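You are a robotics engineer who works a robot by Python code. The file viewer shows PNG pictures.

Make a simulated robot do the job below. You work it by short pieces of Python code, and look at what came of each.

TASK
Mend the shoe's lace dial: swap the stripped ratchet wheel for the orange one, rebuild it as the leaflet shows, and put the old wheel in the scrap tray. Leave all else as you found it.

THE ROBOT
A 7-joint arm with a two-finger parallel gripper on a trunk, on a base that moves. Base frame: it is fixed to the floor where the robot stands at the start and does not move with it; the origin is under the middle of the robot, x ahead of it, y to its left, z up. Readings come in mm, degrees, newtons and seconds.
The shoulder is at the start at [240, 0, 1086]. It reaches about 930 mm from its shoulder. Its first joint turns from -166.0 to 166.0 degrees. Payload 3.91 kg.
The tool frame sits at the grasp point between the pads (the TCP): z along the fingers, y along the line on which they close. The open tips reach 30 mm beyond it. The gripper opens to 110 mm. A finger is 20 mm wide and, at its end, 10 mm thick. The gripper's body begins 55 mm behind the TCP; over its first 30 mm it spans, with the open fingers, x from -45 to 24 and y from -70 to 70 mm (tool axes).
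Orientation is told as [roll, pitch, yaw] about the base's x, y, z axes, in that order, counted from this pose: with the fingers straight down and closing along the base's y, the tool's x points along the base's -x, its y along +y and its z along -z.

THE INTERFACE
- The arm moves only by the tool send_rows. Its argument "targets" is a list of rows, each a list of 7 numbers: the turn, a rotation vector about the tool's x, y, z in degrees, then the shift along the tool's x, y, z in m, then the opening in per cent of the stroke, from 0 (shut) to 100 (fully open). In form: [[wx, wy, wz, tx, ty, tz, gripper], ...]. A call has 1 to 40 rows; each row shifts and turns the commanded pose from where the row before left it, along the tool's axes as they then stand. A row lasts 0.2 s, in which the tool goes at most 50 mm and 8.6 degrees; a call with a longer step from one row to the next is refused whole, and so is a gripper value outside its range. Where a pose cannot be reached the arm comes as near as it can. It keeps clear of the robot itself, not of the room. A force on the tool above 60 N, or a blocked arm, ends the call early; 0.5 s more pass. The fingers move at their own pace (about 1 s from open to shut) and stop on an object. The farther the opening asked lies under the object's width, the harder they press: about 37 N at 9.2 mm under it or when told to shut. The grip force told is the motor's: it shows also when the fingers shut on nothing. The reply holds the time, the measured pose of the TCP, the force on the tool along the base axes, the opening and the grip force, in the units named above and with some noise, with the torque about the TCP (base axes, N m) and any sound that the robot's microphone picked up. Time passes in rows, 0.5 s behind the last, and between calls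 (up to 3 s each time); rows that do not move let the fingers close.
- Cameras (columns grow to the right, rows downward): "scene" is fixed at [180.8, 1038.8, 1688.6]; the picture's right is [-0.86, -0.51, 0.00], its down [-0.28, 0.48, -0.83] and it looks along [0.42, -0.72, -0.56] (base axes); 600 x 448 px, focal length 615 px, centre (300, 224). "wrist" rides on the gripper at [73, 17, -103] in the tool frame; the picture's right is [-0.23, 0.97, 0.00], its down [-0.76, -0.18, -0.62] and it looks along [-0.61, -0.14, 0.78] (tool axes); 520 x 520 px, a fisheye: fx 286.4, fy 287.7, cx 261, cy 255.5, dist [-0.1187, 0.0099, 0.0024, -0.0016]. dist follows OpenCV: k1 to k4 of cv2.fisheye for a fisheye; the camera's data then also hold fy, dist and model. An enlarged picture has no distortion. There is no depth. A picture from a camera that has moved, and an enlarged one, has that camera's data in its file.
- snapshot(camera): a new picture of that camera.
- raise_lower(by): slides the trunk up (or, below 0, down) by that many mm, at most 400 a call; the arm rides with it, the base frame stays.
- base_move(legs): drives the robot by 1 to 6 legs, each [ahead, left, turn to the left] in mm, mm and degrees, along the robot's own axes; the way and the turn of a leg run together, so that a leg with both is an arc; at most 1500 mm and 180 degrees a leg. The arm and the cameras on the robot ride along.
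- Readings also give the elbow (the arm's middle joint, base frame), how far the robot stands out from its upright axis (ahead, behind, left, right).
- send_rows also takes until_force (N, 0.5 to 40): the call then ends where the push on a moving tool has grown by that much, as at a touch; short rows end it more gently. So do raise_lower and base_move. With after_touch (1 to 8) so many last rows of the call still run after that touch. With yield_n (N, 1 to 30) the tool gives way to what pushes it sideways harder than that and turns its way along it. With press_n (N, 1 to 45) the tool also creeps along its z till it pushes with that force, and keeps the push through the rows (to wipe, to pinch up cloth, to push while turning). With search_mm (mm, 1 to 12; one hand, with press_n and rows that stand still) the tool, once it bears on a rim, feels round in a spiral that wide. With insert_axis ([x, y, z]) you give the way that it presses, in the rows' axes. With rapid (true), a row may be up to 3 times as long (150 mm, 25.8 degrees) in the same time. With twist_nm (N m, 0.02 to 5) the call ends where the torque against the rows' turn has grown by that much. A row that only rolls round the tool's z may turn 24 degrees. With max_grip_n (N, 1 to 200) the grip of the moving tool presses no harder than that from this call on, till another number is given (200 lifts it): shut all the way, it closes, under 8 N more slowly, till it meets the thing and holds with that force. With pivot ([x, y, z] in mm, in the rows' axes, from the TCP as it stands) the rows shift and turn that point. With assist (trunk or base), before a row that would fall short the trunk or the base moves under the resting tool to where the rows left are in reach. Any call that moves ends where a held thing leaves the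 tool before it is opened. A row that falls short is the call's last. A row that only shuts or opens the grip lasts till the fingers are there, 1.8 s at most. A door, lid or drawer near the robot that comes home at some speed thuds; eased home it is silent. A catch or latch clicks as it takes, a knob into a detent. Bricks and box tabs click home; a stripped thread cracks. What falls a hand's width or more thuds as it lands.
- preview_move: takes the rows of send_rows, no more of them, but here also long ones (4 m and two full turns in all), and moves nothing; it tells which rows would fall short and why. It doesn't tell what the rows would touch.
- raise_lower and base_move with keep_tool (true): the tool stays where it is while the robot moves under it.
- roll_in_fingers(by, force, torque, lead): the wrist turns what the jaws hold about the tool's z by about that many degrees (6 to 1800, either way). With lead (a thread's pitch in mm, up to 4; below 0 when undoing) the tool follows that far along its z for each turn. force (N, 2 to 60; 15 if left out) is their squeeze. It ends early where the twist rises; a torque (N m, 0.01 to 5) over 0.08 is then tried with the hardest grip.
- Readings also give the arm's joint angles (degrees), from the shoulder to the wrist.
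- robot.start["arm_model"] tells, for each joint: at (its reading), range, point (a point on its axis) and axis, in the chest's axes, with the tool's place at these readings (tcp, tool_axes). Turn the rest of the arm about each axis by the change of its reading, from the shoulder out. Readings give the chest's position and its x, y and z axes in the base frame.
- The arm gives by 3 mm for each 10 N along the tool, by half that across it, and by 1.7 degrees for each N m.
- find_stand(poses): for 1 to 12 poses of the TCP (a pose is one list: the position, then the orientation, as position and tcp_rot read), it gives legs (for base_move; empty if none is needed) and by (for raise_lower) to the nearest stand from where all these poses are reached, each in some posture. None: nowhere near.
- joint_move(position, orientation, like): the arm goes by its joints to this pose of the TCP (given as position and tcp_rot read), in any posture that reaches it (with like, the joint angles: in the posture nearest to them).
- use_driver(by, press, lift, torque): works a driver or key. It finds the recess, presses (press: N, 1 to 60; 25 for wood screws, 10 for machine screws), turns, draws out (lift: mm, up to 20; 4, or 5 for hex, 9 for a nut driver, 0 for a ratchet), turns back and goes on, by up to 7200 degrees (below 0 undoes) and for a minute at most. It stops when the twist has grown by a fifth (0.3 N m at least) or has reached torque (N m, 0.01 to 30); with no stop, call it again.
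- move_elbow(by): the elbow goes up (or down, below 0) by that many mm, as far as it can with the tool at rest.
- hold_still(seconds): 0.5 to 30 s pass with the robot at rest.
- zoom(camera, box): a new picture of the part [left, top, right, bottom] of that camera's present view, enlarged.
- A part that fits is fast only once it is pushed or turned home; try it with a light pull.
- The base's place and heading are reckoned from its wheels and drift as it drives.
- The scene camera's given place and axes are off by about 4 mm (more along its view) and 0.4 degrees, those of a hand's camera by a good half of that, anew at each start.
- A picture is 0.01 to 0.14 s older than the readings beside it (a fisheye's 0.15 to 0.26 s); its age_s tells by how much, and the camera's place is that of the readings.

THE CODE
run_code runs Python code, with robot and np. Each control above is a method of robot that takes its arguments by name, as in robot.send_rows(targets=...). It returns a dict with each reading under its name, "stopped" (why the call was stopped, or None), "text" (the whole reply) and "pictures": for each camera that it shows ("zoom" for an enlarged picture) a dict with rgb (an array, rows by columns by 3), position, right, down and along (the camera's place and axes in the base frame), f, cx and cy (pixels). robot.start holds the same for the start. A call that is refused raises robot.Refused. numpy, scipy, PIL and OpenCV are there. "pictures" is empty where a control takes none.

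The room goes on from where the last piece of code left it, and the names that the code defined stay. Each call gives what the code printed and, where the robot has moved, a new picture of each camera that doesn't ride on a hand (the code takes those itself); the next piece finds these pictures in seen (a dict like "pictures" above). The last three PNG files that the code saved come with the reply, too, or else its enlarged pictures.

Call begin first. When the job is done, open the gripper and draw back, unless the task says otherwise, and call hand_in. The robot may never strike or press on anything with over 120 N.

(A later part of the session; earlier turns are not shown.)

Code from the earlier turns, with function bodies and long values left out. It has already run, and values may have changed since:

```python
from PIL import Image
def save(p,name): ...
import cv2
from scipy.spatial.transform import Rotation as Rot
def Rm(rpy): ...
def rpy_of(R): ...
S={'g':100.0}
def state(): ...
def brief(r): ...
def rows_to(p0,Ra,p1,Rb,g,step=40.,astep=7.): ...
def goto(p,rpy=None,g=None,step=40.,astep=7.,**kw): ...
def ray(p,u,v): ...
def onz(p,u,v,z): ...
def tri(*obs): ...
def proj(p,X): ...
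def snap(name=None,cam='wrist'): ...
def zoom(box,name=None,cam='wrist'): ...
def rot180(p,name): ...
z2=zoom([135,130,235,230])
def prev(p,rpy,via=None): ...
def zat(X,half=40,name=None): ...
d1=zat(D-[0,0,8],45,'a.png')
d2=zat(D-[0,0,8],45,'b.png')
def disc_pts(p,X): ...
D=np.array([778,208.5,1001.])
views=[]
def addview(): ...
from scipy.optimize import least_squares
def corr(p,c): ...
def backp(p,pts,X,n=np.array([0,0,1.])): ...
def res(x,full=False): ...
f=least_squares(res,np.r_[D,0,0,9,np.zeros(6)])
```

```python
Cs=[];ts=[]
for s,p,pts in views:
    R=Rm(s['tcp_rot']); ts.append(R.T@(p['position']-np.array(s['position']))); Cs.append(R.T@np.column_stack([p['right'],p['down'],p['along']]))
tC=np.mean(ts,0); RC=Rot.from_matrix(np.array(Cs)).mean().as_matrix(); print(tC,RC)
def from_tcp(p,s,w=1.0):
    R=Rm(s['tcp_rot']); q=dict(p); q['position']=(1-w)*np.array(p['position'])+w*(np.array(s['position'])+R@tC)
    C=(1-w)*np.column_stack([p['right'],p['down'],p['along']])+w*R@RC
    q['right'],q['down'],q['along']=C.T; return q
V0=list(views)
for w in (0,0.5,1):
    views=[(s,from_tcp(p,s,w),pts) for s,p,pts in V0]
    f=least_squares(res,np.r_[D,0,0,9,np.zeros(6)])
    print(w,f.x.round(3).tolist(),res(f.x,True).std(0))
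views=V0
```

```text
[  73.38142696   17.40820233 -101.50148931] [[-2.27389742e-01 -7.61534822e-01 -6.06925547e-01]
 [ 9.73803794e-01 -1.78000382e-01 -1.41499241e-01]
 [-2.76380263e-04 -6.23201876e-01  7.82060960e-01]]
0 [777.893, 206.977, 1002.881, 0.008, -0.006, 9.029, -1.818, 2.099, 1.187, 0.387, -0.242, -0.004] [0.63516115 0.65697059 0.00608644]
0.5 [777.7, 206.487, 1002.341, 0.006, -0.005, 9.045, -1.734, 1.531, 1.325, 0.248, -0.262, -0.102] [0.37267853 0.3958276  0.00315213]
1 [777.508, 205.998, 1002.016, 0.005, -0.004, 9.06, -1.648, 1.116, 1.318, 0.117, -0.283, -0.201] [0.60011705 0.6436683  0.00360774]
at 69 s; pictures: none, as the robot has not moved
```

```python
CAL=np.array([-1.734,1.531,1.325,0.248,-0.262,-0.102])
def good(p,s): return corr(from_tcp(p,s,0.5),CAL)
G=[good(p,s) for s,p,pts in views]
D=np.array([777.7,206.5,1002.3])
print('guide L end',tri((G[8],128,68),(G[10],415,100)))
print('guide L end',tri((G[8],112,410),(G[10],38,88)))
print('guide R end',tri((G[8],232,33),(G[9],368,22),(G[10],422,107)))
def circ(p,C,r,im=None,col=(255,0,0),n=48):
    if im is None: im=np.ascontiguousarray(np.asarray(p['rgb']).astype('uint8'))
    for a in np.linspace(0,2*np.pi,n,endpoint=False):
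        u,v=proj(p,np.array(C)+r*np.array([np.cos(a),np.sin(a),0])); cv2.circle(im,(int(round(u)),int(round(v))),1,col,-1)
    return im
im=circ(G[0],D-[0,0,1.5],15.3); im=circ(G[0],D-[0,0,19],15.3,im,(0,255,0)); Image.fromarray(im).save('a.png')
r=goto([777.7,206.5,1075],[0,0,-77.2])
r=goto([777.7,206.5,1045],[0,0,-77.2],g=0,max_grip_n=10)
r=robot.send_rows(targets=[[0,0,0,0,0,0,0]]*8); print(brief(r))
s=state(); w=snap('c.png'); zt=zoom([205,145,325,265],'b.png')
```

```text
guide L end (array([755.70445318, 191.63771304, 996.20871192]), [2.33, 2.33])
guide L end (array([803.65140694, 183.76921457, 986.40640409]), [0.16, 0.16])
guide R end (array([756.01721895, 201.92949252, 969.70836499]), [0.3, 0.63, 0.37])
t: 74.9 | position: [777.7, 205.3, 1077.1] | tcp_rot: [0.0, 0.1, -77.2] | ft_force: [0.4, 0.0, 0.3] | moment: [0.03, -0.01, -0.02] | opening: 110.0 | finger_force: 0.1 | stopped: None
t: 76.5 | position: [776.2, 205.7, 1043.5] | tcp_rot: [0.0, 0.1, -77.1] | ft_force: [0.0, 0.9, 0.9] | moment: [0.01, 0.0, 0.0] | opening: 95.1 | finger_force: 0.1 | stopped: None
t: 78.7 | position: [776.3, 205.7, 1043.4] | tcp_rot: [-0.1, 0.2, -77.1] | ft_force: [-0.1, -0.5, -0.1] | moment: [-0.03, 0.02, -0.01] | opening: 61.7 | finger_force: 0.0 | stopped: None
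at 80 s; pictures: scene, a.png, c.png, b.png
```

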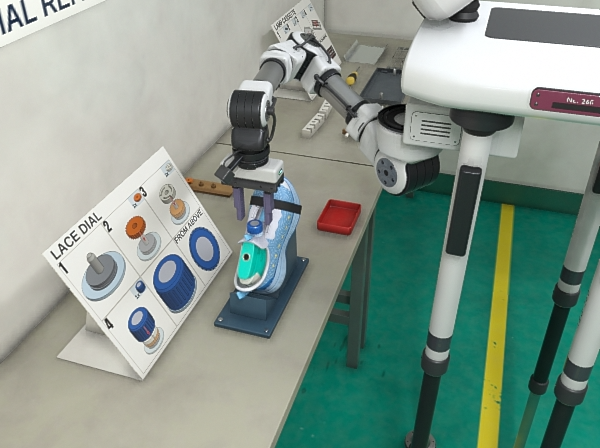

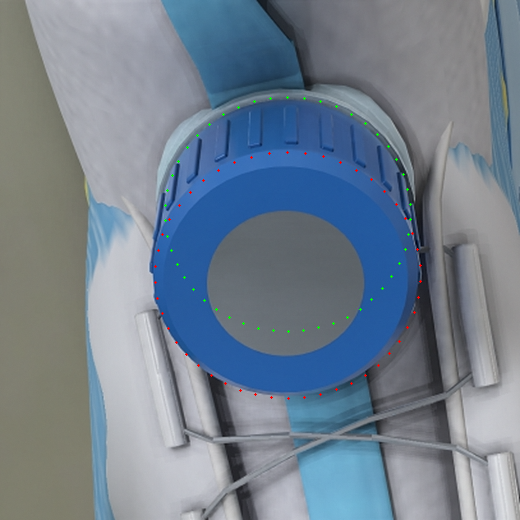

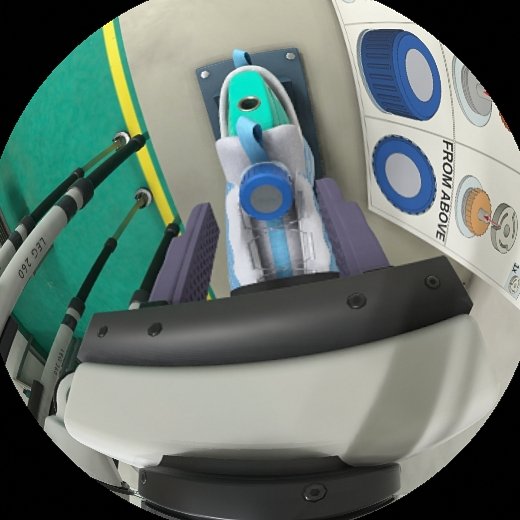

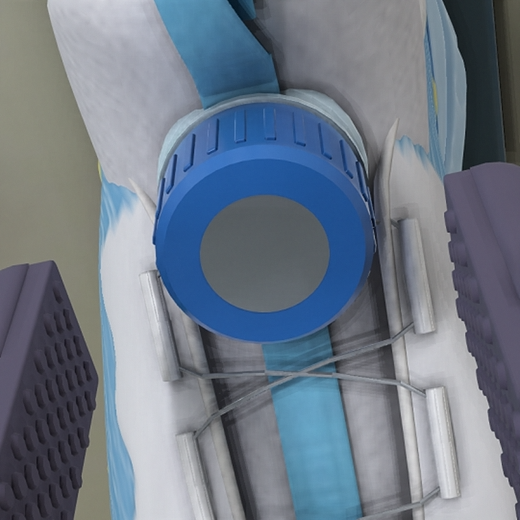

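```python
def grip(g,n=6,**kw):
    S['g']=g; r=robot.send_rows(targets=[[0,0,0,0,0,0,g]]*n,**kw); print(brief(r)); return r
def TB(): return zoom([210,150,330,270])
r=grip(22,8,max_grip_n=200); s22=state(); t22=TB(); save(t22,'a.png')
r=grip(0,8,max_grip_n=200); s0=state(); t0=TB(); save(t0,'b.png')
def toolcam(p):
    q=dict(p); q['position']=tC.copy(); q['right'],q['down'],q['along']=RC.T; return corr(q,CAL)
q=toolcam(t0)
for X in ([10,0,30],[-10,0,30],[0,0,30],[10,10,30],[10,-10,30],[10,0,0]): print(X,proj(q,X).round(1))
```

```text
t: 84.0 | position: [776.3, 205.8, 1043.4] | tcp_rot: [-0.1, 0.2, -77.1] | ft_force: [0.6, 0.7, -0.2] | moment: [0.01, 0.0, 0.01] | opening: 23.7 | finger_force: 0.1 | stopped: None
t: 86.8 | position: [776.3, 205.7, 1043.4] | tcp_rot: [-0.1, 0.2, -77.1] | ft_force: [-0.8, -0.6, -0.9] | moment: [0.03, -0.03, 0.01] | opening: 0.0 | finger_force: 29.2 | stopped: None
[10, 0, 30] [218.1 208.4]
[-10, 0, 30] [251.8 340.4]
[0, 0, 30] [235.7 277.1]
[10, 10, 30] [296.5 191.6]
[10, -10, 30] [141.3 224.9]
[10, 0, 0] [216.7 336.3]
at 87 s; pictures: scene, a.png, b.png
```

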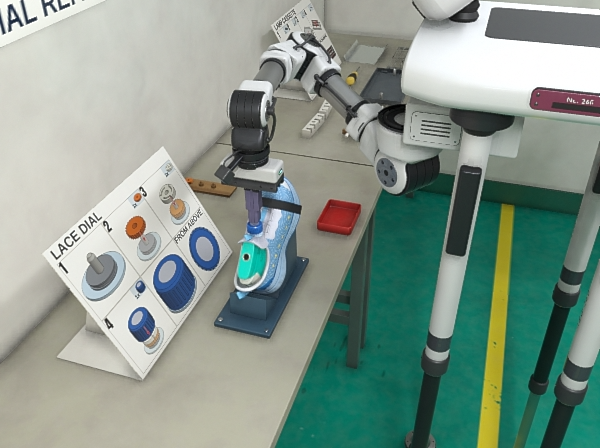

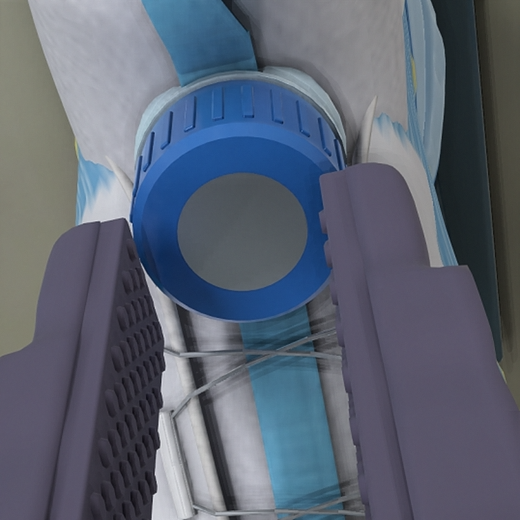

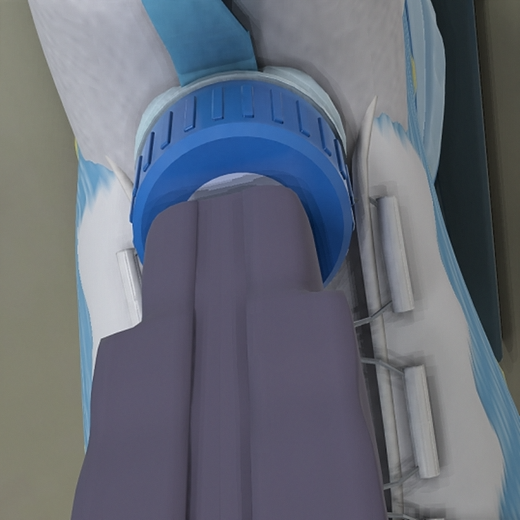

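```python
def rel(d,n=1,rot=(0,0,0),g=None,quiet=False,**kw):
    "d: mm in tool axes"
    if g is not None: S['g']=g
    rows=[[*(np.array(rot,float)/n),*(np.array(d,float)/n/1000),S['g']]]*n
    rows=[[float(x) for x in r] for r in rows]
    r=robot.send_rows(targets=rows,**kw)
    if not quiet: print(brief(r))
    return r
def pr(r):
    print('\n'.join(l for l in r['text'].split('\n') if not any(l.startswith(k) for k in ['chest','stands','trunk','robot x','elbow','joint'])))
r=rel([0,0,6],2)
r=rel([0,0,10],25,until_force=2.0); pr(r)
s=state(); print(brief(s)); tt=TB(); save(tt,'a.png'); print(tt['position'])
stouch=s
r=rel([0,0,-10],2)
```

```text
t: 87.9 | position: [776.8, 205.3, 1037.0] | tcp_rot: [-0.1, 0.1, -77.1] | ft_force: [-0.2, -0.4, -0.1] | moment: [0.03, -0.01, -0.03] | opening: 0.0 | finger_force: 28.8 | stopped: None
t: 89.2 | position: [776.8, 205.3, 1036.7] | tcp_rot: [0.0, 0.1, -77.1] | ft_force: [0.9, -0.1, 1.6] | moment: [-0.03, -0.01, 0.01] | opening: 0.0 | finger_force: 28.8 | stopped: stopped in row 4: the force on the tool changed by as much as was asked; the commanded pose now lies on the row's line, as far along as the tool got
t: 89.2
position: [776.8, 205.3, 1036.7]
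tcp_rot: [0.0, 0.1, -77.1]
ft_force: [0.9, -0.1, 1.6]
moment: [-0.03, -0.01, 0.01]
opening: 0.0
finger_force: 28.8
stopped in row 4: the force on the tool changed by as much as was asked; the commanded pose now lies on the row's line, as far along as the tool got
t: 89.7 | position: [777.8, 207.2, 1037.9] | tcp_rot: [-0.1, 0.1, -77.1] | ft_force: [-0.7, 0.2, 0.7] | moment: [-0.02, -0.03, -0.02] | opening: 0.0 | finger_force: 28.6 | stopped: None
[ 778.3  281.4 1138.5]
t: 90.5 | position: [776.7, 205.9, 1047.9] | tcp_rot: [-0.1, 0.2, -77.1] | ft_force: [-1.1, 0.4, -0.4] | moment: [-0.03, 0.0, 0.03] | opening: 0.0 | finger_force: 28.8 | stopped: None
at 90 s; pictures: scene, a.png
```

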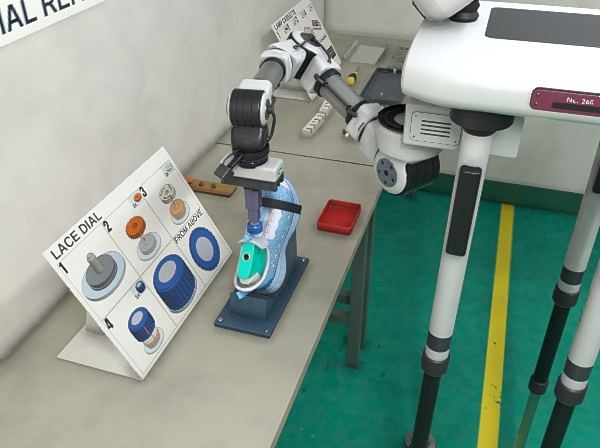

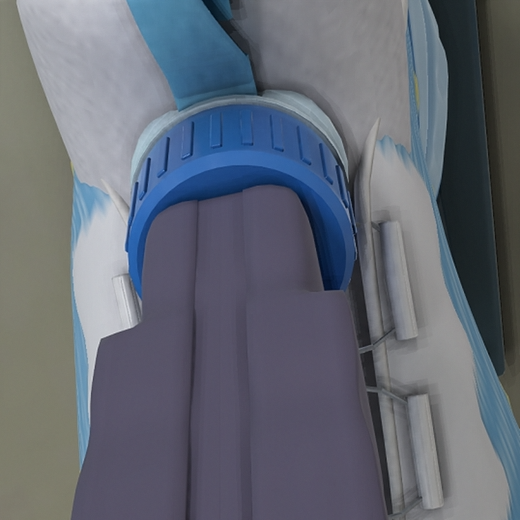

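```python
def still(t=1.0):
    return robot.hold_still(seconds=t)
def camz():
    p=snap(); s=state(); return np.array(p['position'])-Rm(s['tcp_rot'])@tC
r=rel([0,0,8],2)
for i in range(14):
    s=still(1.0); print(i,s['position'],camz().round(1),s['ft_force'])
    if s['ft_force'][2]>4: break
    rel([0,0,0.7],1,quiet=True)
tt=TB(); save(tt,'a.png')
r=rel([0,0,-10],2)
```

```text
t: 91.1 | position: [776.7, 206.6, 1038.5] | tcp_rot: [0.0, 0.1, -77.3] | ft_force: [0.1, -0.7, 0.6] | moment: [-0.03, 0.02, -0.01] | opening: 0.0 | finger_force: 28.5 | stopped: None
0 [776.5, 206.7, 1038.8] [ 777.5  205.3 1039.5] [0.1, -0.4, 0.2]
1 [778.0, 206.2, 1037.6] [ 775.5  206.8 1038.2] [0.2, 0.2, 0.9]
2 [778.0, 206.2, 1037.6] [ 775.6  206.7 1038.3] [0.8, 0.1, 0.2]
3 [776.9, 206.6, 1037.1] [ 777.8  206.2 1037.7] [0.5, 0.1, 3.2]
4 [776.9, 206.6, 1037.1] [ 777.8  206.2 1037.7] [0.4, -0.6, 2.7]
5 [776.7, 206.8, 1037.0] [ 777.6  206.3 1036.9] [2.3, -2.9, 6.1]
t: 102.7 | position: [777.0, 207.7, 1044.6] | tcp_rot: [-0.1, 0.1, -77.1] | ft_force: [0.0, 0.1, 0.5] | moment: [0.0, 0.02, -0.03] | opening: 0.0 | finger_force: 28.8 | stopped: None
at 103 s; pictures: scene, a.png
```

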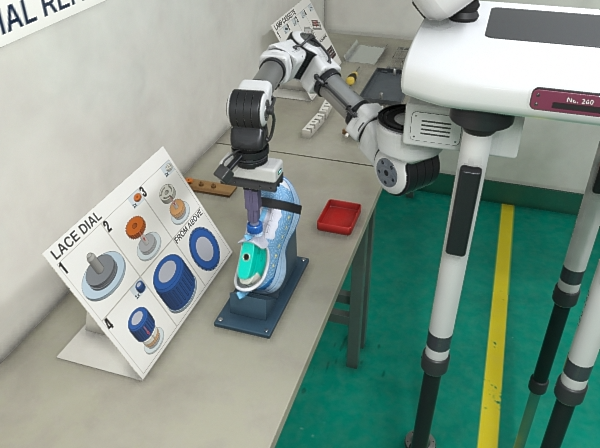

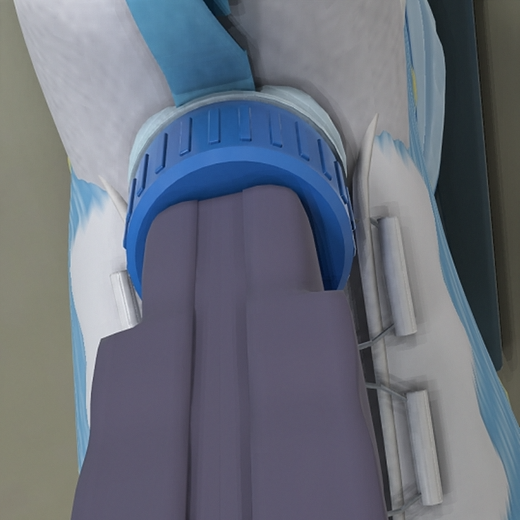

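```python
ZT=35.4
def pose():
    s=state(); p=snap(); R=Rm(s['tcp_rot'])
    C=np.column_stack([p['right'],p['down'],p['along']]); R2=C@RC.T
    Rav=Rot.from_matrix(np.array([R,R2])).mean().as_matrix()
    return (np.array(s['position'])+np.array(p['position'])-Rav@tC)/2,Rav,s
def gz(box=[210,150,330,270],name=None):
    s=state(); p=zoom(box,name); return good(p,s)
def fine(p,rpy,n=None,step=10,**kw):
    p0,Ra,s=pose()
    rows=rows_to(p0,Ra,p,Rm(rpy),S['g'],step,5)
    r=robot.send_rows(targets=rows,**kw); print(brief(r)); return r
Y=-77.2
r=grip(38,6)
r=fine([777.7,206.5,1042],[0,0,Y])
g=gz(); pts,e=disc_pts(g,D); P,R,s=pose(); c=backp(g,pts,D).mean(0); print(P,c)
q=toolcam(g); print('tool frame',backp(q,pts,np.array([0,0,P[2]-D[2]])).mean(0))
r=fine([777.7,206.5,1024.7],[0,0,Y],step=3,until_force=5)
g=gz(name='a.png'); pts,e=disc_pts(g,D); P,R,s=pose(); c=backp(g,pts,D).mean(0); print(P,c)
q=toolcam(g); print('tool frame',backp(q,pts,np.array([0,0,P[2]-D[2]])).mean(0))
zs=zoom([225,190,285,250],'b.png',cam='scene')
```

```text
t: 104.7 | position: [777.1, 207.6, 1044.6] | tcp_rot: [-0.1, 0.1, -77.1] | ft_force: [0.8, 0.2, 0.0] | moment: [0.03, -0.01, -0.04] | opening: 41.7 | finger_force: 0.0 | stopped: None
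t: 105.9 | position: [777.4, 206.0, 1042.6] | tcp_rot: [-0.1, 0.0, -77.1] | ft_force: [-0.1, 0.3, 0.0] | moment: [0.02, -0.01, 0.01] | opening: 41.7 | finger_force: 0.1 | stopped: None
[ 777.84558379  206.60145391 1041.95561761] [ 777.57912543  205.9926406  1002.3       ]
tool frame [-0.48847563 -0.4272438  39.65561761]
t: 108.9 | position: [777.4, 205.0, 1023.6] | tcp_rot: [-0.1, 0.0, -77.1] | ft_force: [-0.3, -0.2, 0.1] | moment: [0.0, 0.06, -0.01] | opening: 41.7 | finger_force: 0.1 | stopped: None
[ 777.93670387  205.27472499 1024.23810728] [ 778.21869605  206.20544063 1002.3       ]
tool frame [ 0.7741494   0.39467889 21.93810728]
at 110 s; pictures: scene, a.png, b.png
```

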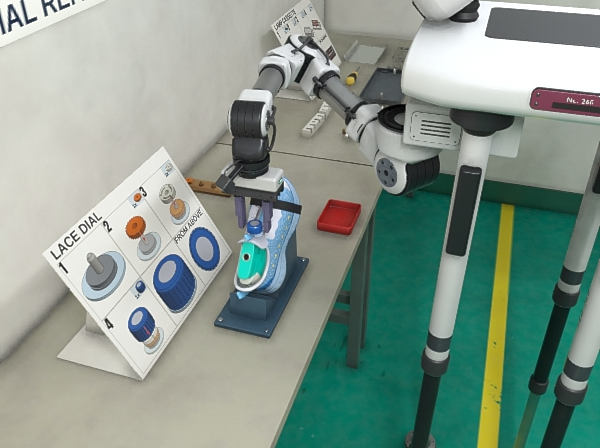

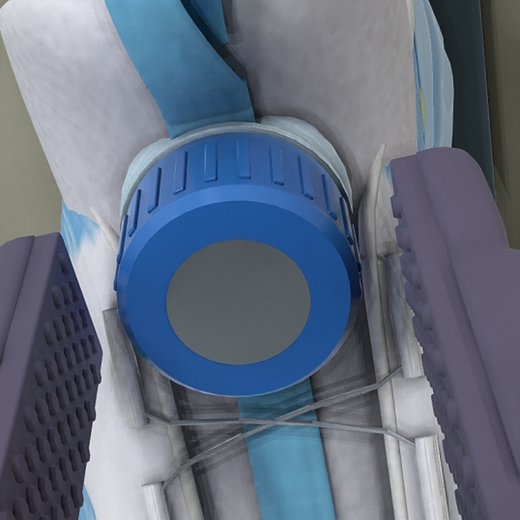

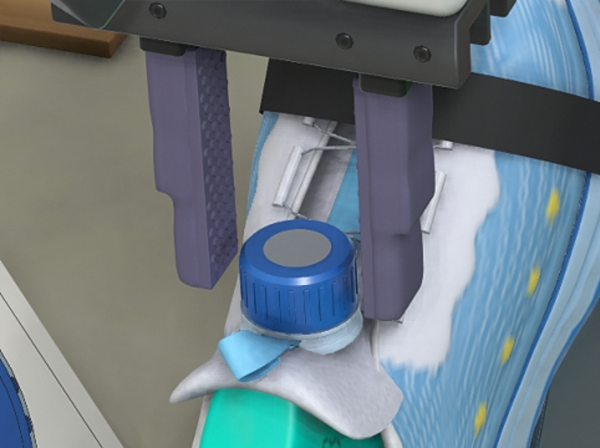

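```python
r=rel([0.5,0.3,0],1)
r=grip(0,10,max_grip_n=30); s=still(1); print(brief(s)); gcap=gz(name='a.png'); Pcap,Rcap,_=pose(); print(Pcap)
for i in range(8):
    r=rel([0,0,-0.8],1,quiet=True); s=still(0.6); print(i,s['position'],s['ft_force'],s['opening'],[l for l in r['text'].split('\n') if 'sound' in l or 'heard' in l])
    if s['ft_force'][2]<-18: break
g=gz(name='b.png')
```

```text
t: 110.2 | position: [777.3, 205.0, 1023.8] | tcp_rot: [-0.1, 0.1, -77.1] | ft_force: [0.7, 0.7, 0.0] | moment: [0.0, -0.02, -0.02] | opening: 41.7 | finger_force: 0.0 | stopped: None
t: 113.0 | position: [777.2, 205.2, 1023.8] | tcp_rot: [0.2, -0.3, -77.1] | ft_force: [0.7, -0.1, 0.1] | moment: [-0.01, -0.03, 0.02] | opening: 30.1 | finger_force: 28.4 | stopped: None
t: 114.0 | position: [777.2, 205.2, 1023.8] | tcp_rot: [0.2, -0.3, -77.1] | ft_force: [0.3, 0.5, 0.0] | moment: [-0.01, 0.04, 0.02] | opening: 30.1 | finger_force: 27.9 | stopped: None
[ 777.18471091  205.83347616 1024.34165034]
0 [778.0, 205.7, 1024.9] [0.4, -0.4, -0.4] 30.1 ['heard: pop']
1 [778.3, 206.9, 1027.0] [0.4, 0.1, -0.1] 30.1 []
2 [778.1, 206.8, 1027.0] [0.2, 0.1, 0.1] 30.1 []
3 [778.1, 206.8, 1027.0] [0.0, 0.8, -0.2] 30.1 []
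4 [778.1, 207.4, 1027.2] [0.1, -0.5, 0.2] 30.1 []
5 [777.4, 207.2, 1028.2] [-0.3, -0.3, 0.0] 30.1 []
6 [778.2, 206.2, 1030.8] [1.1, -0.3, 0.0] 30.1 []
7 [777.8, 206.8, 1031.9] [0.0, 0.3, 0.8] 30.1 []
at 124 s; pictures: scene, a.png, b.png
```

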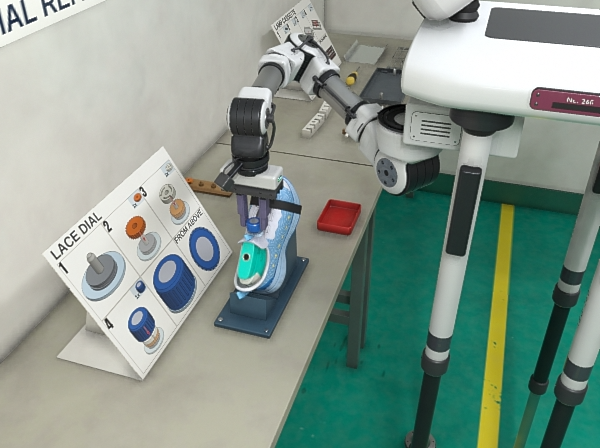

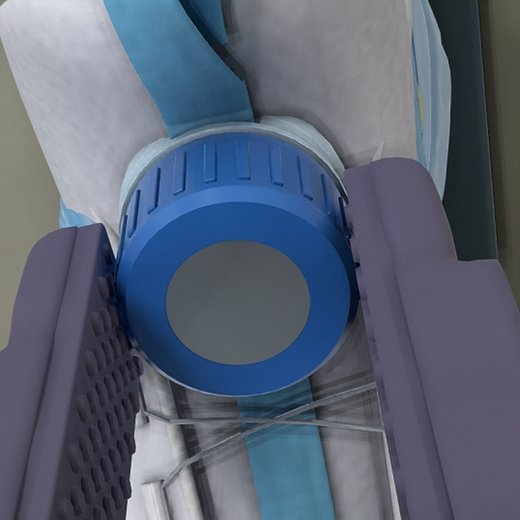

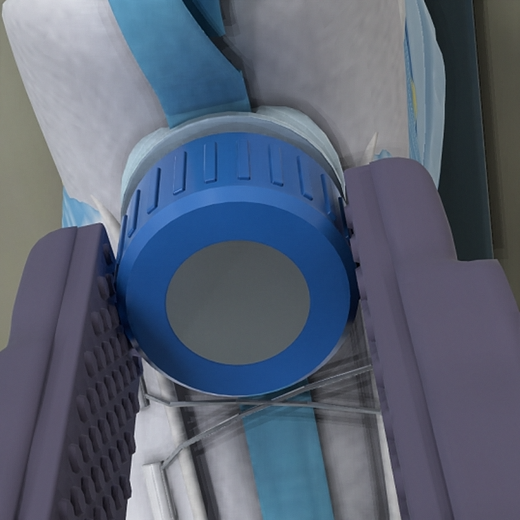

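```python
r=rel([0,0,-20],10); pr(r)
r=rel([0,0,-25],5)
zs=zoom([230,205,280,255],'a.png',cam='scene')
r=rel([-30,0,0],3)
robot.hold_still(seconds=0.5)
g=gz([210,110,330,230],name='b.png')
```

```text
t: 126.4 | position: [777.4, 207.1, 1050.5] | tcp_rot: [0.3, -0.5, -77.0] | ft_force: [-0.5, -0.3, -0.3] | moment: [0.03, 0.0, 0.03] | opening: 30.1 | finger_force: 28.4 | stopped: None
t: 126.4
position: [777.4, 207.1, 1050.5]
tcp_rot: [0.3, -0.5, -77.0]
ft_force: [-0.5, -0.3, -0.3]
moment: [0.03, 0.0, 0.03]
opening: 30.1
finger_force: 28.4
t: 127.9 | position: [777.1, 206.7, 1076.2] | tcp_rot: [0.3, -0.5, -77.0] | ft_force: [-0.1, 0.3, 0.7] | moment: [0.0, 0.01, 0.0] | opening: 30.1 | finger_force: 27.7 | stopped: None
t: 128.8 | position: [784.9, 175.8, 1075.6] | tcp_rot: [0.2, -0.3, -77.0] | ft_force: [0.4, -0.5, 0.8] | moment: [-0.04, 0.01, -0.01] | opening: 30.1 | finger_force: 27.3 | stopped: None
at 130 s; pictures: scene, a.png, b.png
```

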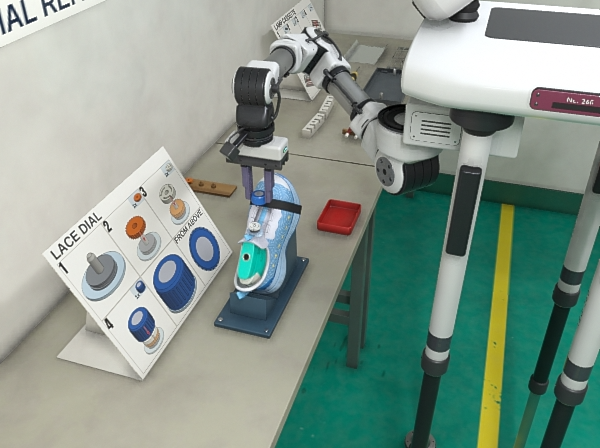

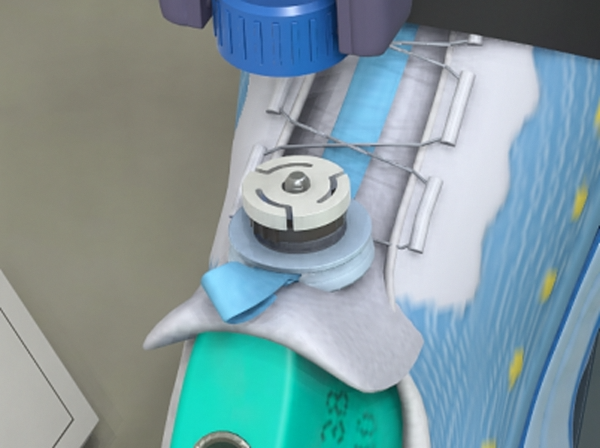

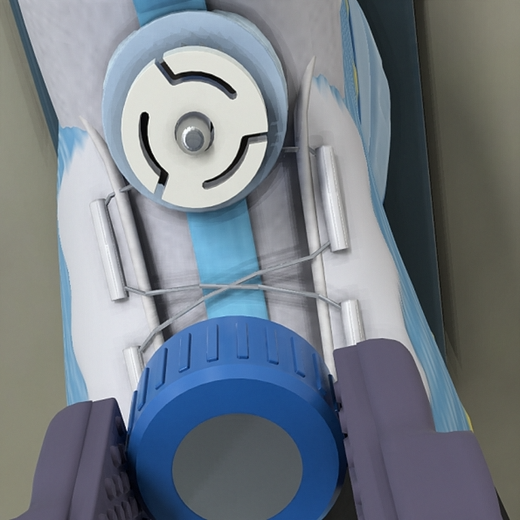

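```python
gplate0=g
r=goto([785,176,1140],[0,0,Y])
r=goto([950,-60,1140],[0,0,-30])
r=goto([1120,-112,960],[0,0,12.8]); print(r['joint angles'],r['elbow'])
r=goto([1195,-96,920],[0,0,12.8]); print(r['joint angles'],r['elbow'])
robot.hold_still(seconds=0.5)
w=snap('a.png'); b1=gz([170,40,350,220],'b.png')
```

```text
t: 131.1 | position: [786.4, 176.7, 1141.0] | tcp_rot: [-0.1, 0.0, -77.1] | ft_force: [0.6, 0.0, 0.5] | moment: [-0.02, -0.02, 0.01] | opening: 30.1 | finger_force: 26.8 | stopped: None
t: 133.7 | position: [949.6, -62.2, 1138.7] | tcp_rot: [0.3, 0.3, -30.4] | ft_force: [0.1, 0.1, 0.5] | moment: [-0.03, -0.01, 0.0] | opening: 30.1 | finger_force: 27.5 | stopped: None
t: 136.1 | position: [1120.2, -111.7, 960.9] | tcp_rot: [-0.3, -0.3, 12.7] | ft_force: [0.5, 0.1, 0.6] | moment: [-0.02, -0.04, 0.0] | opening: 30.1 | finger_force: 27.9 | stopped: None
[64.1, 95.5, -83.7, 86.9, -85.2, 96.4, -157.2] [808.7, -291.4, 1121.4]
t: 137.6 | position: [1195.1, -94.7, 919.8] | tcp_rot: [-0.2, 0.1, 12.9] | ft_force: [-0.6, -0.2, 1.0] | moment: [-0.03, -0.01, -0.02] | opening: 30.1 | finger_force: 28.1 | stopped: None
[51.4, 92.8, -87.7, 66.8, -88.4, 93.3, -165.0] [863.7, -229.4, 1103.9]
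at 139 s; pictures: scene, a.png, b.png
```

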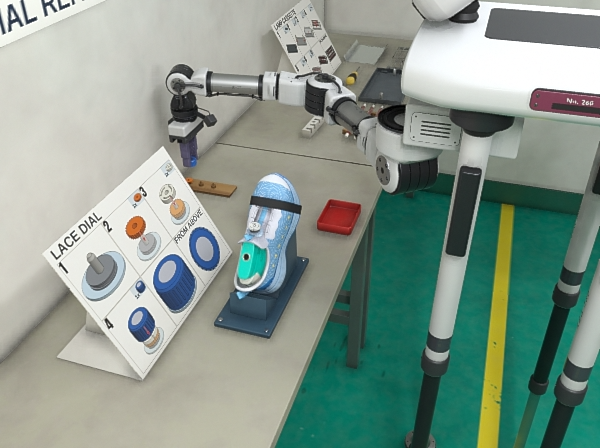

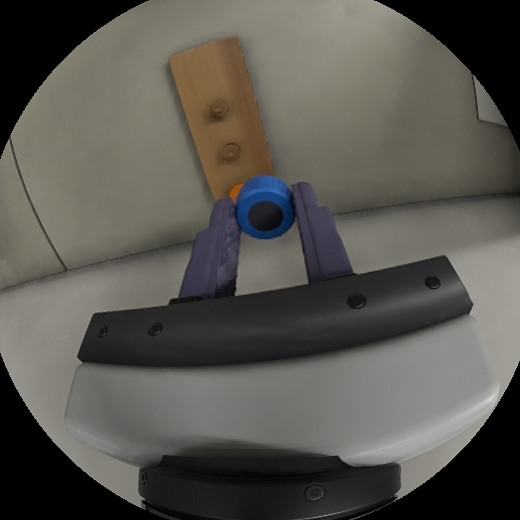

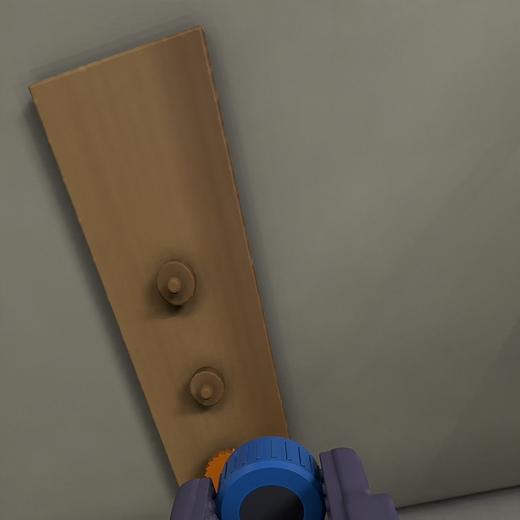

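```python
r=goto([1130,-140,930],[0,0,0]); 
r=goto([1160,-150,900],[0,0,0]); print(r['joint angles'],r['elbow'])
robot.hold_still(seconds=0.5)
b2=gz([250,50,430,230],'a.png')
```

```text
t: 140.1 | position: [1131.5, -140.0, 929.0] | tcp_rot: [-0.1, 0.1, -0.2] | ft_force: [0.2, 0.0, -0.5] | moment: [0.01, 0.02, -0.03] | opening: 30.1 | finger_force: 27.7 | stopped: None
t: 141.4 | position: [1160.2, -151.8, 900.7] | tcp_rot: [0.3, -0.1, -0.1] | ft_force: [-0.7, 0.2, -0.2] | moment: [0.01, -0.04, 0.02] | opening: 30.1 | finger_force: 28.1 | stopped: None
[61.5, 91.4, -88.6, 75.5, -88.8, 91.6, -153.5] [824.4, -280.8, 1094.1]
at 142 s; pictures: scene, a.png
```

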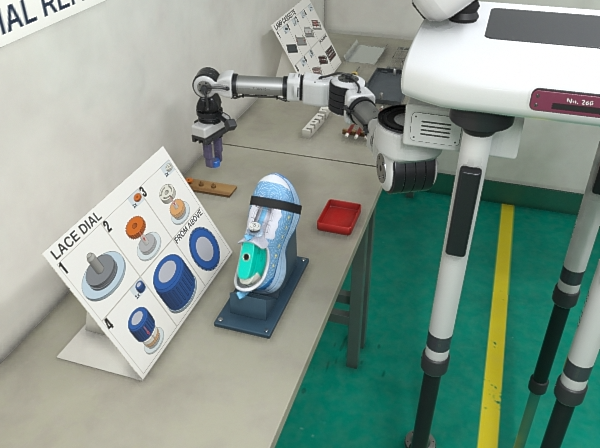

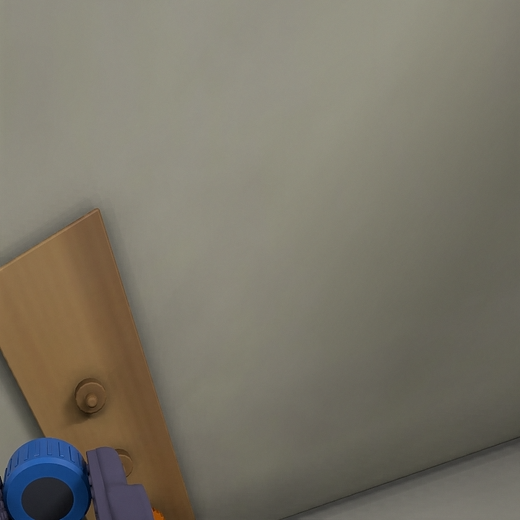

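```python
c1,e=tri((b1,201,28),(b2,99,209)); print(c1,e)
pg,e=tri((b1,174,285),(b2,92,402)); print(pg,e)
print(onz(b1,30,87,c1[2]),onz(b1,206,392,pg[2]))
```

```text
[1087.82643488 -113.85377117  806.78688426] [0.13, 0.13]
[1150.87188084 -127.29373494  818.75121471] [0.3, 0.3]
[1099.87719234 -166.72099449  806.78688426] [1187.04184988 -118.71412252  818.75121471]
at 142 s; pictures: none, as the robot has not moved
```

```python
r=goto([1114.3,-135.5,885],[0,0,0])
r=fine([1114.3,-135.5,860],[0,0,0],step=8)
r=rel([0,0,20],25,until_force=3); pr(r)
s=still(1); print(brief(s)); Pcapdown,_,_=pose(); print(Pcapdown)
g=gz(name='a.png'); zs=zoom([185,150,245,210],'b.png',cam='scene')
```

```text
t: 143.7 | position: [1113.7, -135.5, 884.4] | tcp_rot: [0.2, -0.1, -0.1] | ft_force: [0.7, 0.3, 0.8] | moment: [0.04, 0.01, -0.01] | opening: 30.1 | finger_force: 28.2 | stopped: None
t: 145.0 | position: [1113.6, -136.5, 859.1] | tcp_rot: [-0.2, 0.0, 0.2] | ft_force: [-0.7, -0.6, 0.1] | moment: [0.0, 0.01, 0.01] | opening: 30.1 | finger_force: 27.9 | stopped: None
t: 150.7 | position: [1114.3, -133.7, 842.6] | tcp_rot: [-0.2, 0.0, 0.2] | ft_force: [0.1, -0.8, 0.4] | moment: [0.03, -0.03, -0.01] | opening: 30.1 | finger_force: 28.5 | stopped: stopped in row 25: the force on the tool changed by as much as was asked; the commanded pose now lies on the row's line, as far along as the tool got
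t: 150.7
position: [1114.3, -133.7, 842.6]
tcp_rot: [-0.2, 0.0, 0.2]
ft_force: [0.1, -0.8, 0.4]
moment: [0.03, -0.03, -0.01]
opening: 30.1
finger_force: 28.5
stopped in row 25: the force on the tool changed by as much as was asked; the commanded pose now lies on the row's line, as far along as the tool got
t: 151.7 | position: [1114.3, -133.7, 842.6] | tcp_rot: [-0.2, -0.1, 0.2] | ft_force: [-0.9, 0.1, 1.0] | moment: [-0.01, 0.0, 0.0] | opening: 30.1 | finger_force: 28.2 | stopped: None
[1115.17363025 -133.83046541  842.57247578]
at 153 s; pictures: scene, a.png, b.png
```

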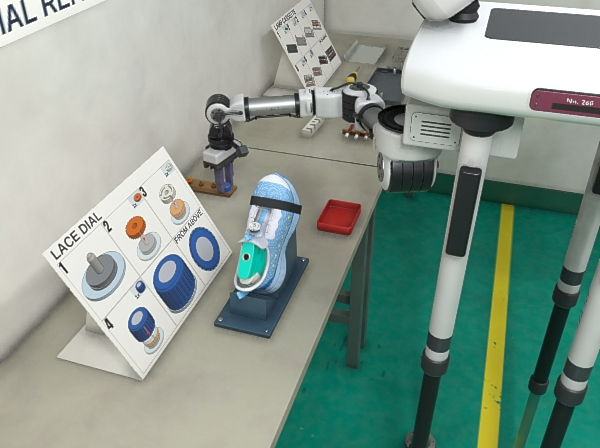

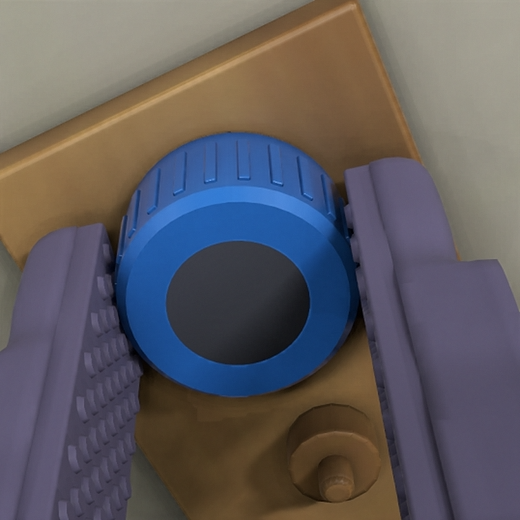

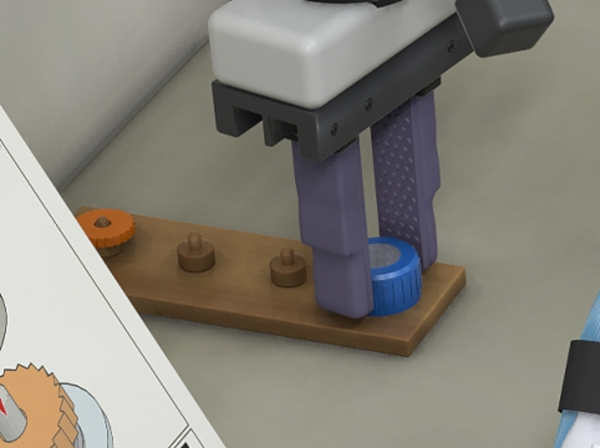

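```python
for i in range(4):
    rel([0,0,0.6],1,quiet=True); s=still(1); print(s['position'],s['ft_force'])
    if s['ft_force'][2]>2.2: break
assert s['ft_force'][2]>2.2
rel([0,0,-0.5],1)
r=grip(38,6)
g=gz(name='a.png')
r=rel([0,0,-40],5)
r=goto([1150,-127,890],[0,0,0])
robot.hold_still(seconds=0.5)
b3=gz([200,110,340,250],'b.png')
r=goto([1222,-110,880],[0,0,0]); print(r['joint angles'])
robot.hold_still(seconds=0.5)
b4=gz([220,130,310,220],'c.png')
```

```text
[1114.3, -133.7, 842.5] [0.2, 0.0, 2.8]
t: 154.4 | position: [1114.2, -133.7, 842.5] | tcp_rot: [-0.2, -0.1, 0.2] | ft_force: [-0.4, 0.9, -0.3] | moment: [0.0, -0.04, -0.01] | opening: 30.1 | finger_force: 28.0 | stopped: None
t: 156.2 | position: [1114.2, -133.7, 842.6] | tcp_rot: [-0.2, -0.1, 0.2] | ft_force: [0.8, -0.4, 0.4] | moment: [0.0, 0.0, -0.02] | opening: 41.9 | finger_force: 0.0 | stopped: None
t: 158.1 | position: [1114.5, -134.9, 881.1] | tcp_rot: [-0.2, -0.1, 0.2] | ft_force: [-0.4, 0.5, -0.9] | moment: [0.01, -0.02, 0.0] | opening: 41.9 | finger_force: 0.1 | stopped: None
t: 159.3 | position: [1148.3, -126.1, 890.0] | tcp_rot: [0.1, 0.4, 0.0] | ft_force: [-0.5, 0.0, -0.2] | moment: [-0.02, -0.02, -0.03] | opening: 41.9 | finger_force: 0.0 | stopped: None
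t: 161.6 | position: [1222.6, -109.4, 879.6] | tcp_rot: [0.0, 0.4, -0.4] | ft_force: [0.0, -0.4, -0.1] | moment: [0.0, 0.02, 0.05] | opening: 41.9 | finger_force: 0.1 | stopped: None
[47.4, 90.5, -90.7, 56.5, -89.1, 90.0, -158.2]
at 163 s; pictures: scene, a.png, b.png, c.png
```

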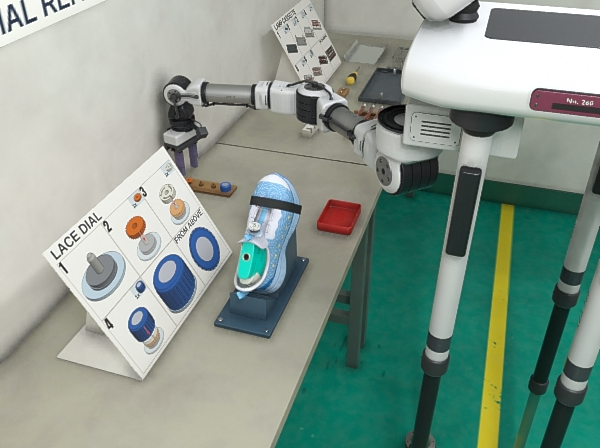

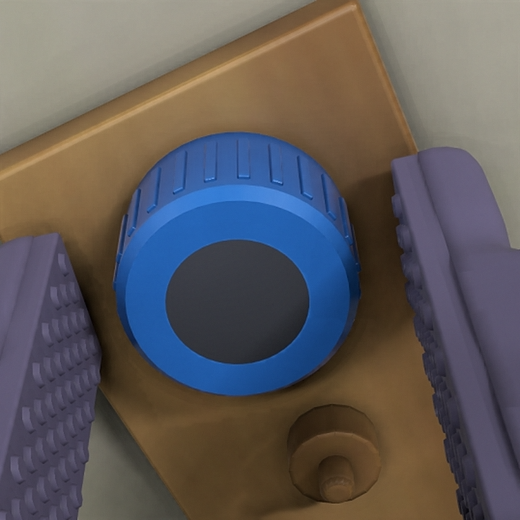

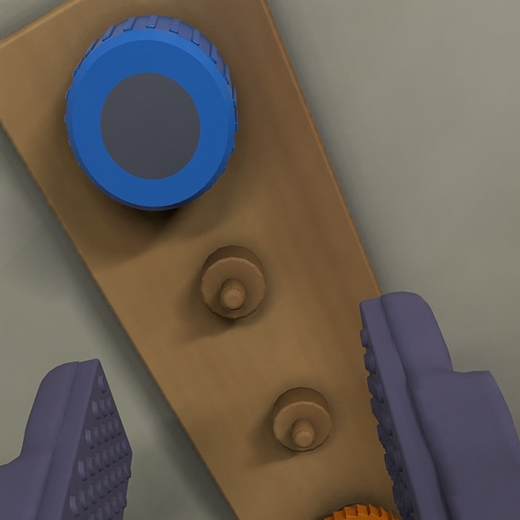

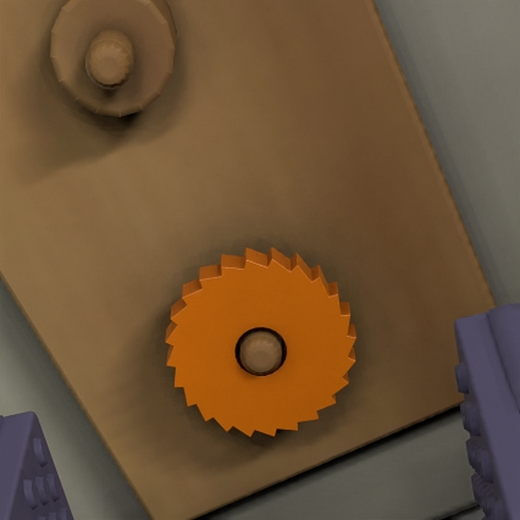

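```python
print('peg1',tri((b3,232,297),(g,337,487)), tri((b3,232,297),(b1,174,285)), tri((b3,232,297),(b2,92,402)))
print('peg2',tri((b3,303,435),(b4,109,66)), tri((b3,303,435),(b1,206,392)))
def fitz(p,pts,rad,z0):
    P=backp(p,pts,np.array([0,0,z0])); c=P.mean(0); r=np.linalg.norm(P-c,axis=1).mean()
    o=np.array(p['position']); return o+(c-o)*rad/r
pts,e=disc_pts(b3,onz(b3,150,125,822)); print(e, fitz(b3,pts,9.045,822))
pts,e=disc_pts(g,onz(g,237,301,822)); print(e, fitz(g,pts,9.045,822))
pts,e=disc_pts(gcap,onz(gcap,237,301,1002)); print(e, fitz(gcap,pts,9.045,1002))
Image.fromarray(np.asarray(z2['rgb'])[::-1,::-1].astype('uint8')).crop((90,40,320,230)).resize((920,760),Image.BICUBIC).save('a.png')
Image.fromarray(np.asarray(b4['rgb']).astype('uint8')).crop((150,230,380,460)).resize((760,760),Image.BICUBIC).save('b.png')
```

```text
peg1 (array([1148.88275684, -126.95518051,  817.8466305 ]), [0.4, 0.4]) (array([1151.65565899, -128.0934779 ,  811.39412159]), [0.16, 0.16]) (array([1152.99301397, -127.59677331,  810.41273672]), [1.02, 1.02])
peg2 (array([1190.24629942, -119.28938671,  809.10169945]), [0.08, 0.08]) (array([1189.76741181, -119.4584142 ,  809.99301444]), [0.29, 0.29])
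((149.75762939453125, 125.60850524902344), (99.33783721923828, 107.98957824707031), 160.5667266845703) [1113.20828556 -134.52286655  819.88907421]
((236.87725830078125, 301.31280517578125), (124.72998809814453, 143.89768981933594), 88.69849395751953) [1114.92390969 -133.85783711  819.36841358]
((237.3914031982422, 302.0711975097656), (124.88543701171875, 144.7471923828125), 87.73357391357422) [ 777.43483815  206.10881162 1001.83158273]
at 163 s; pictures: a.png, b.png
```

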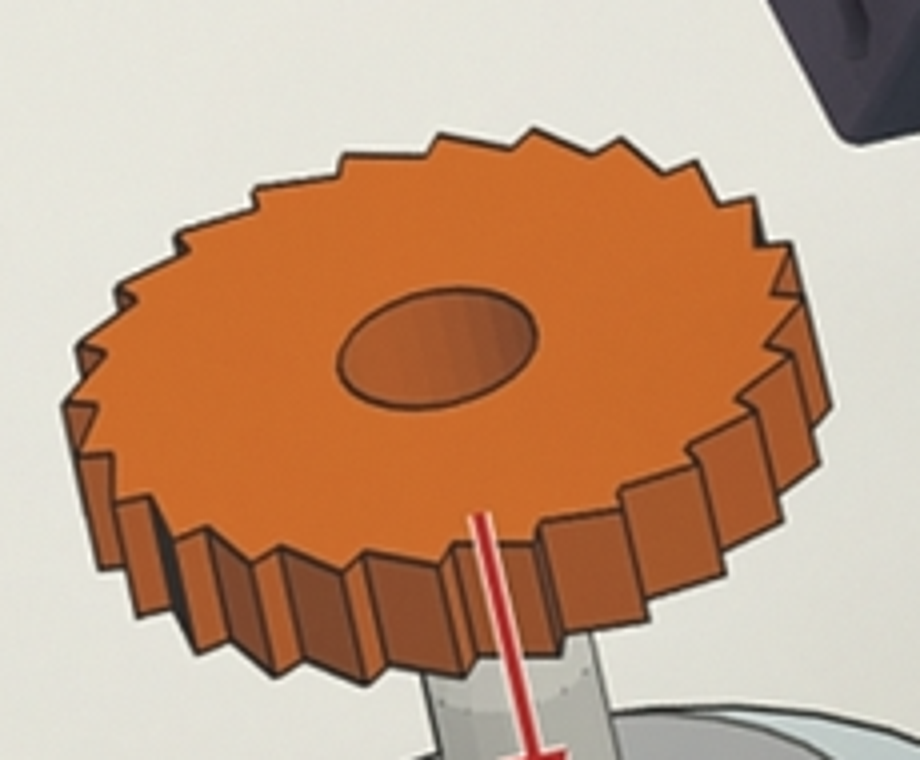

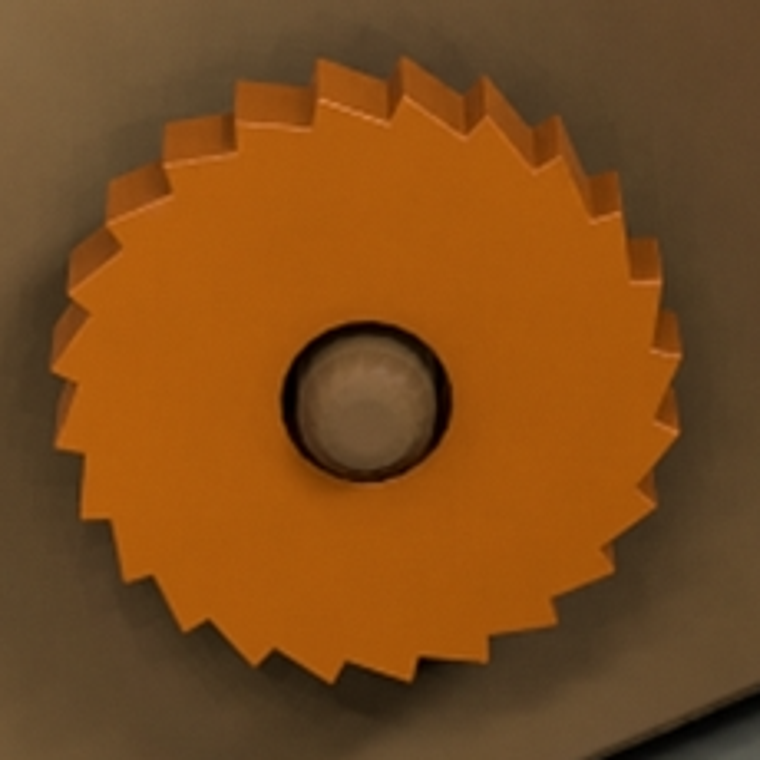

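```python
def to_dial(z=1075):
    P,_,s=pose()
    goto([P[0],P[1],max(P[2],930)],None)
    goto([1000,-80,1130],[0,0,-30])
    goto([D[0],D[1],1135],[0,0,Y])
    return goto([D[0],D[1],z],[0,0,Y])
def to_board(p,yaw=0):
    P,_,s=pose()
    goto([P[0],P[1],1135],None)
    goto([970,-70,1135],[0,0,-30])
    return goto(p,[0,0,yaw])
r=to_dial(1060); print(r['joint angles'])
r=fine([D[0],D[1],1045],[0,0,Y]); robot.hold_still(seconds=0.5)
p1=gz([220,155,310,245],'a.png')
zs=zoom([240,215,270,245],'b.png',cam='scene')
r=fine([D[0]-8,D[1]+35,1045],[0,0,Y]); robot.hold_still(seconds=0.5)
w=snap(); u,v=proj(w,D-[0,0,8]); print(u,v)
p2=gz([u-40,v-40,u+40,v+40],'c.png')
```

```text
t: 164.5 | position: [1222.2, -111.0, 930.8] | tcp_rot: [-0.1, 0.1, -0.3] | ft_force: [0.8, -0.2, 0.2] | moment: [-0.02, 0.0, -0.01] | opening: 41.9 | finger_force: 0.0 | stopped: None
t: 167.0 | position: [1002.5, -79.3, 1130.5] | tcp_rot: [0.3, -0.2, -30.1] | ft_force: [-0.3, -0.5, 0.0] | moment: [0.0, -0.02, 0.0] | opening: 41.9 | finger_force: 0.1 | stopped: None
t: 169.9 | position: [773.7, 203.4, 1134.7] | tcp_rot: [0.1, -0.4, -77.2] | ft_force: [-0.6, 0.6, -0.4] | moment: [-0.01, 0.02, 0.0] | opening: 41.9 | finger_force: 0.2 | stopped: None
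t: 171.2 | position: [777.9, 209.5, 1059.5] | tcp_rot: [-0.1, 0.0, -77.0] | ft_force: [-0.4, -0.3, -0.5] | moment: [0.0, 0.0, -0.02] | opening: 41.9 | finger_force: 0.0 | stopped: None
[36.9, 111.6, -67.0, 129.3, -58.8, 92.7, 7.0]
t: 172.4 | position: [777.4, 205.5, 1043.2] | tcp_rot: [-0.1, 0.1, -77.0] | ft_force: [0.1, 0.2, -0.7] | moment: [0.0, 0.02, -0.04] | opening: 41.9 | finger_force: 0.0 | stopped: None
t: 175.1 | position: [771.5, 241.5, 1047.4] | tcp_rot: [-0.1, -0.1, -77.5] | ft_force: [-0.9, -0.3, 0.4] | moment: [0.0, -0.01, -0.01] | opening: 41.9 | finger_force: 0.1 | stopped: None
270.92379062734926 239.7177654910143
at 176 s; pictures: scene, a.png, b.png, c.png
```

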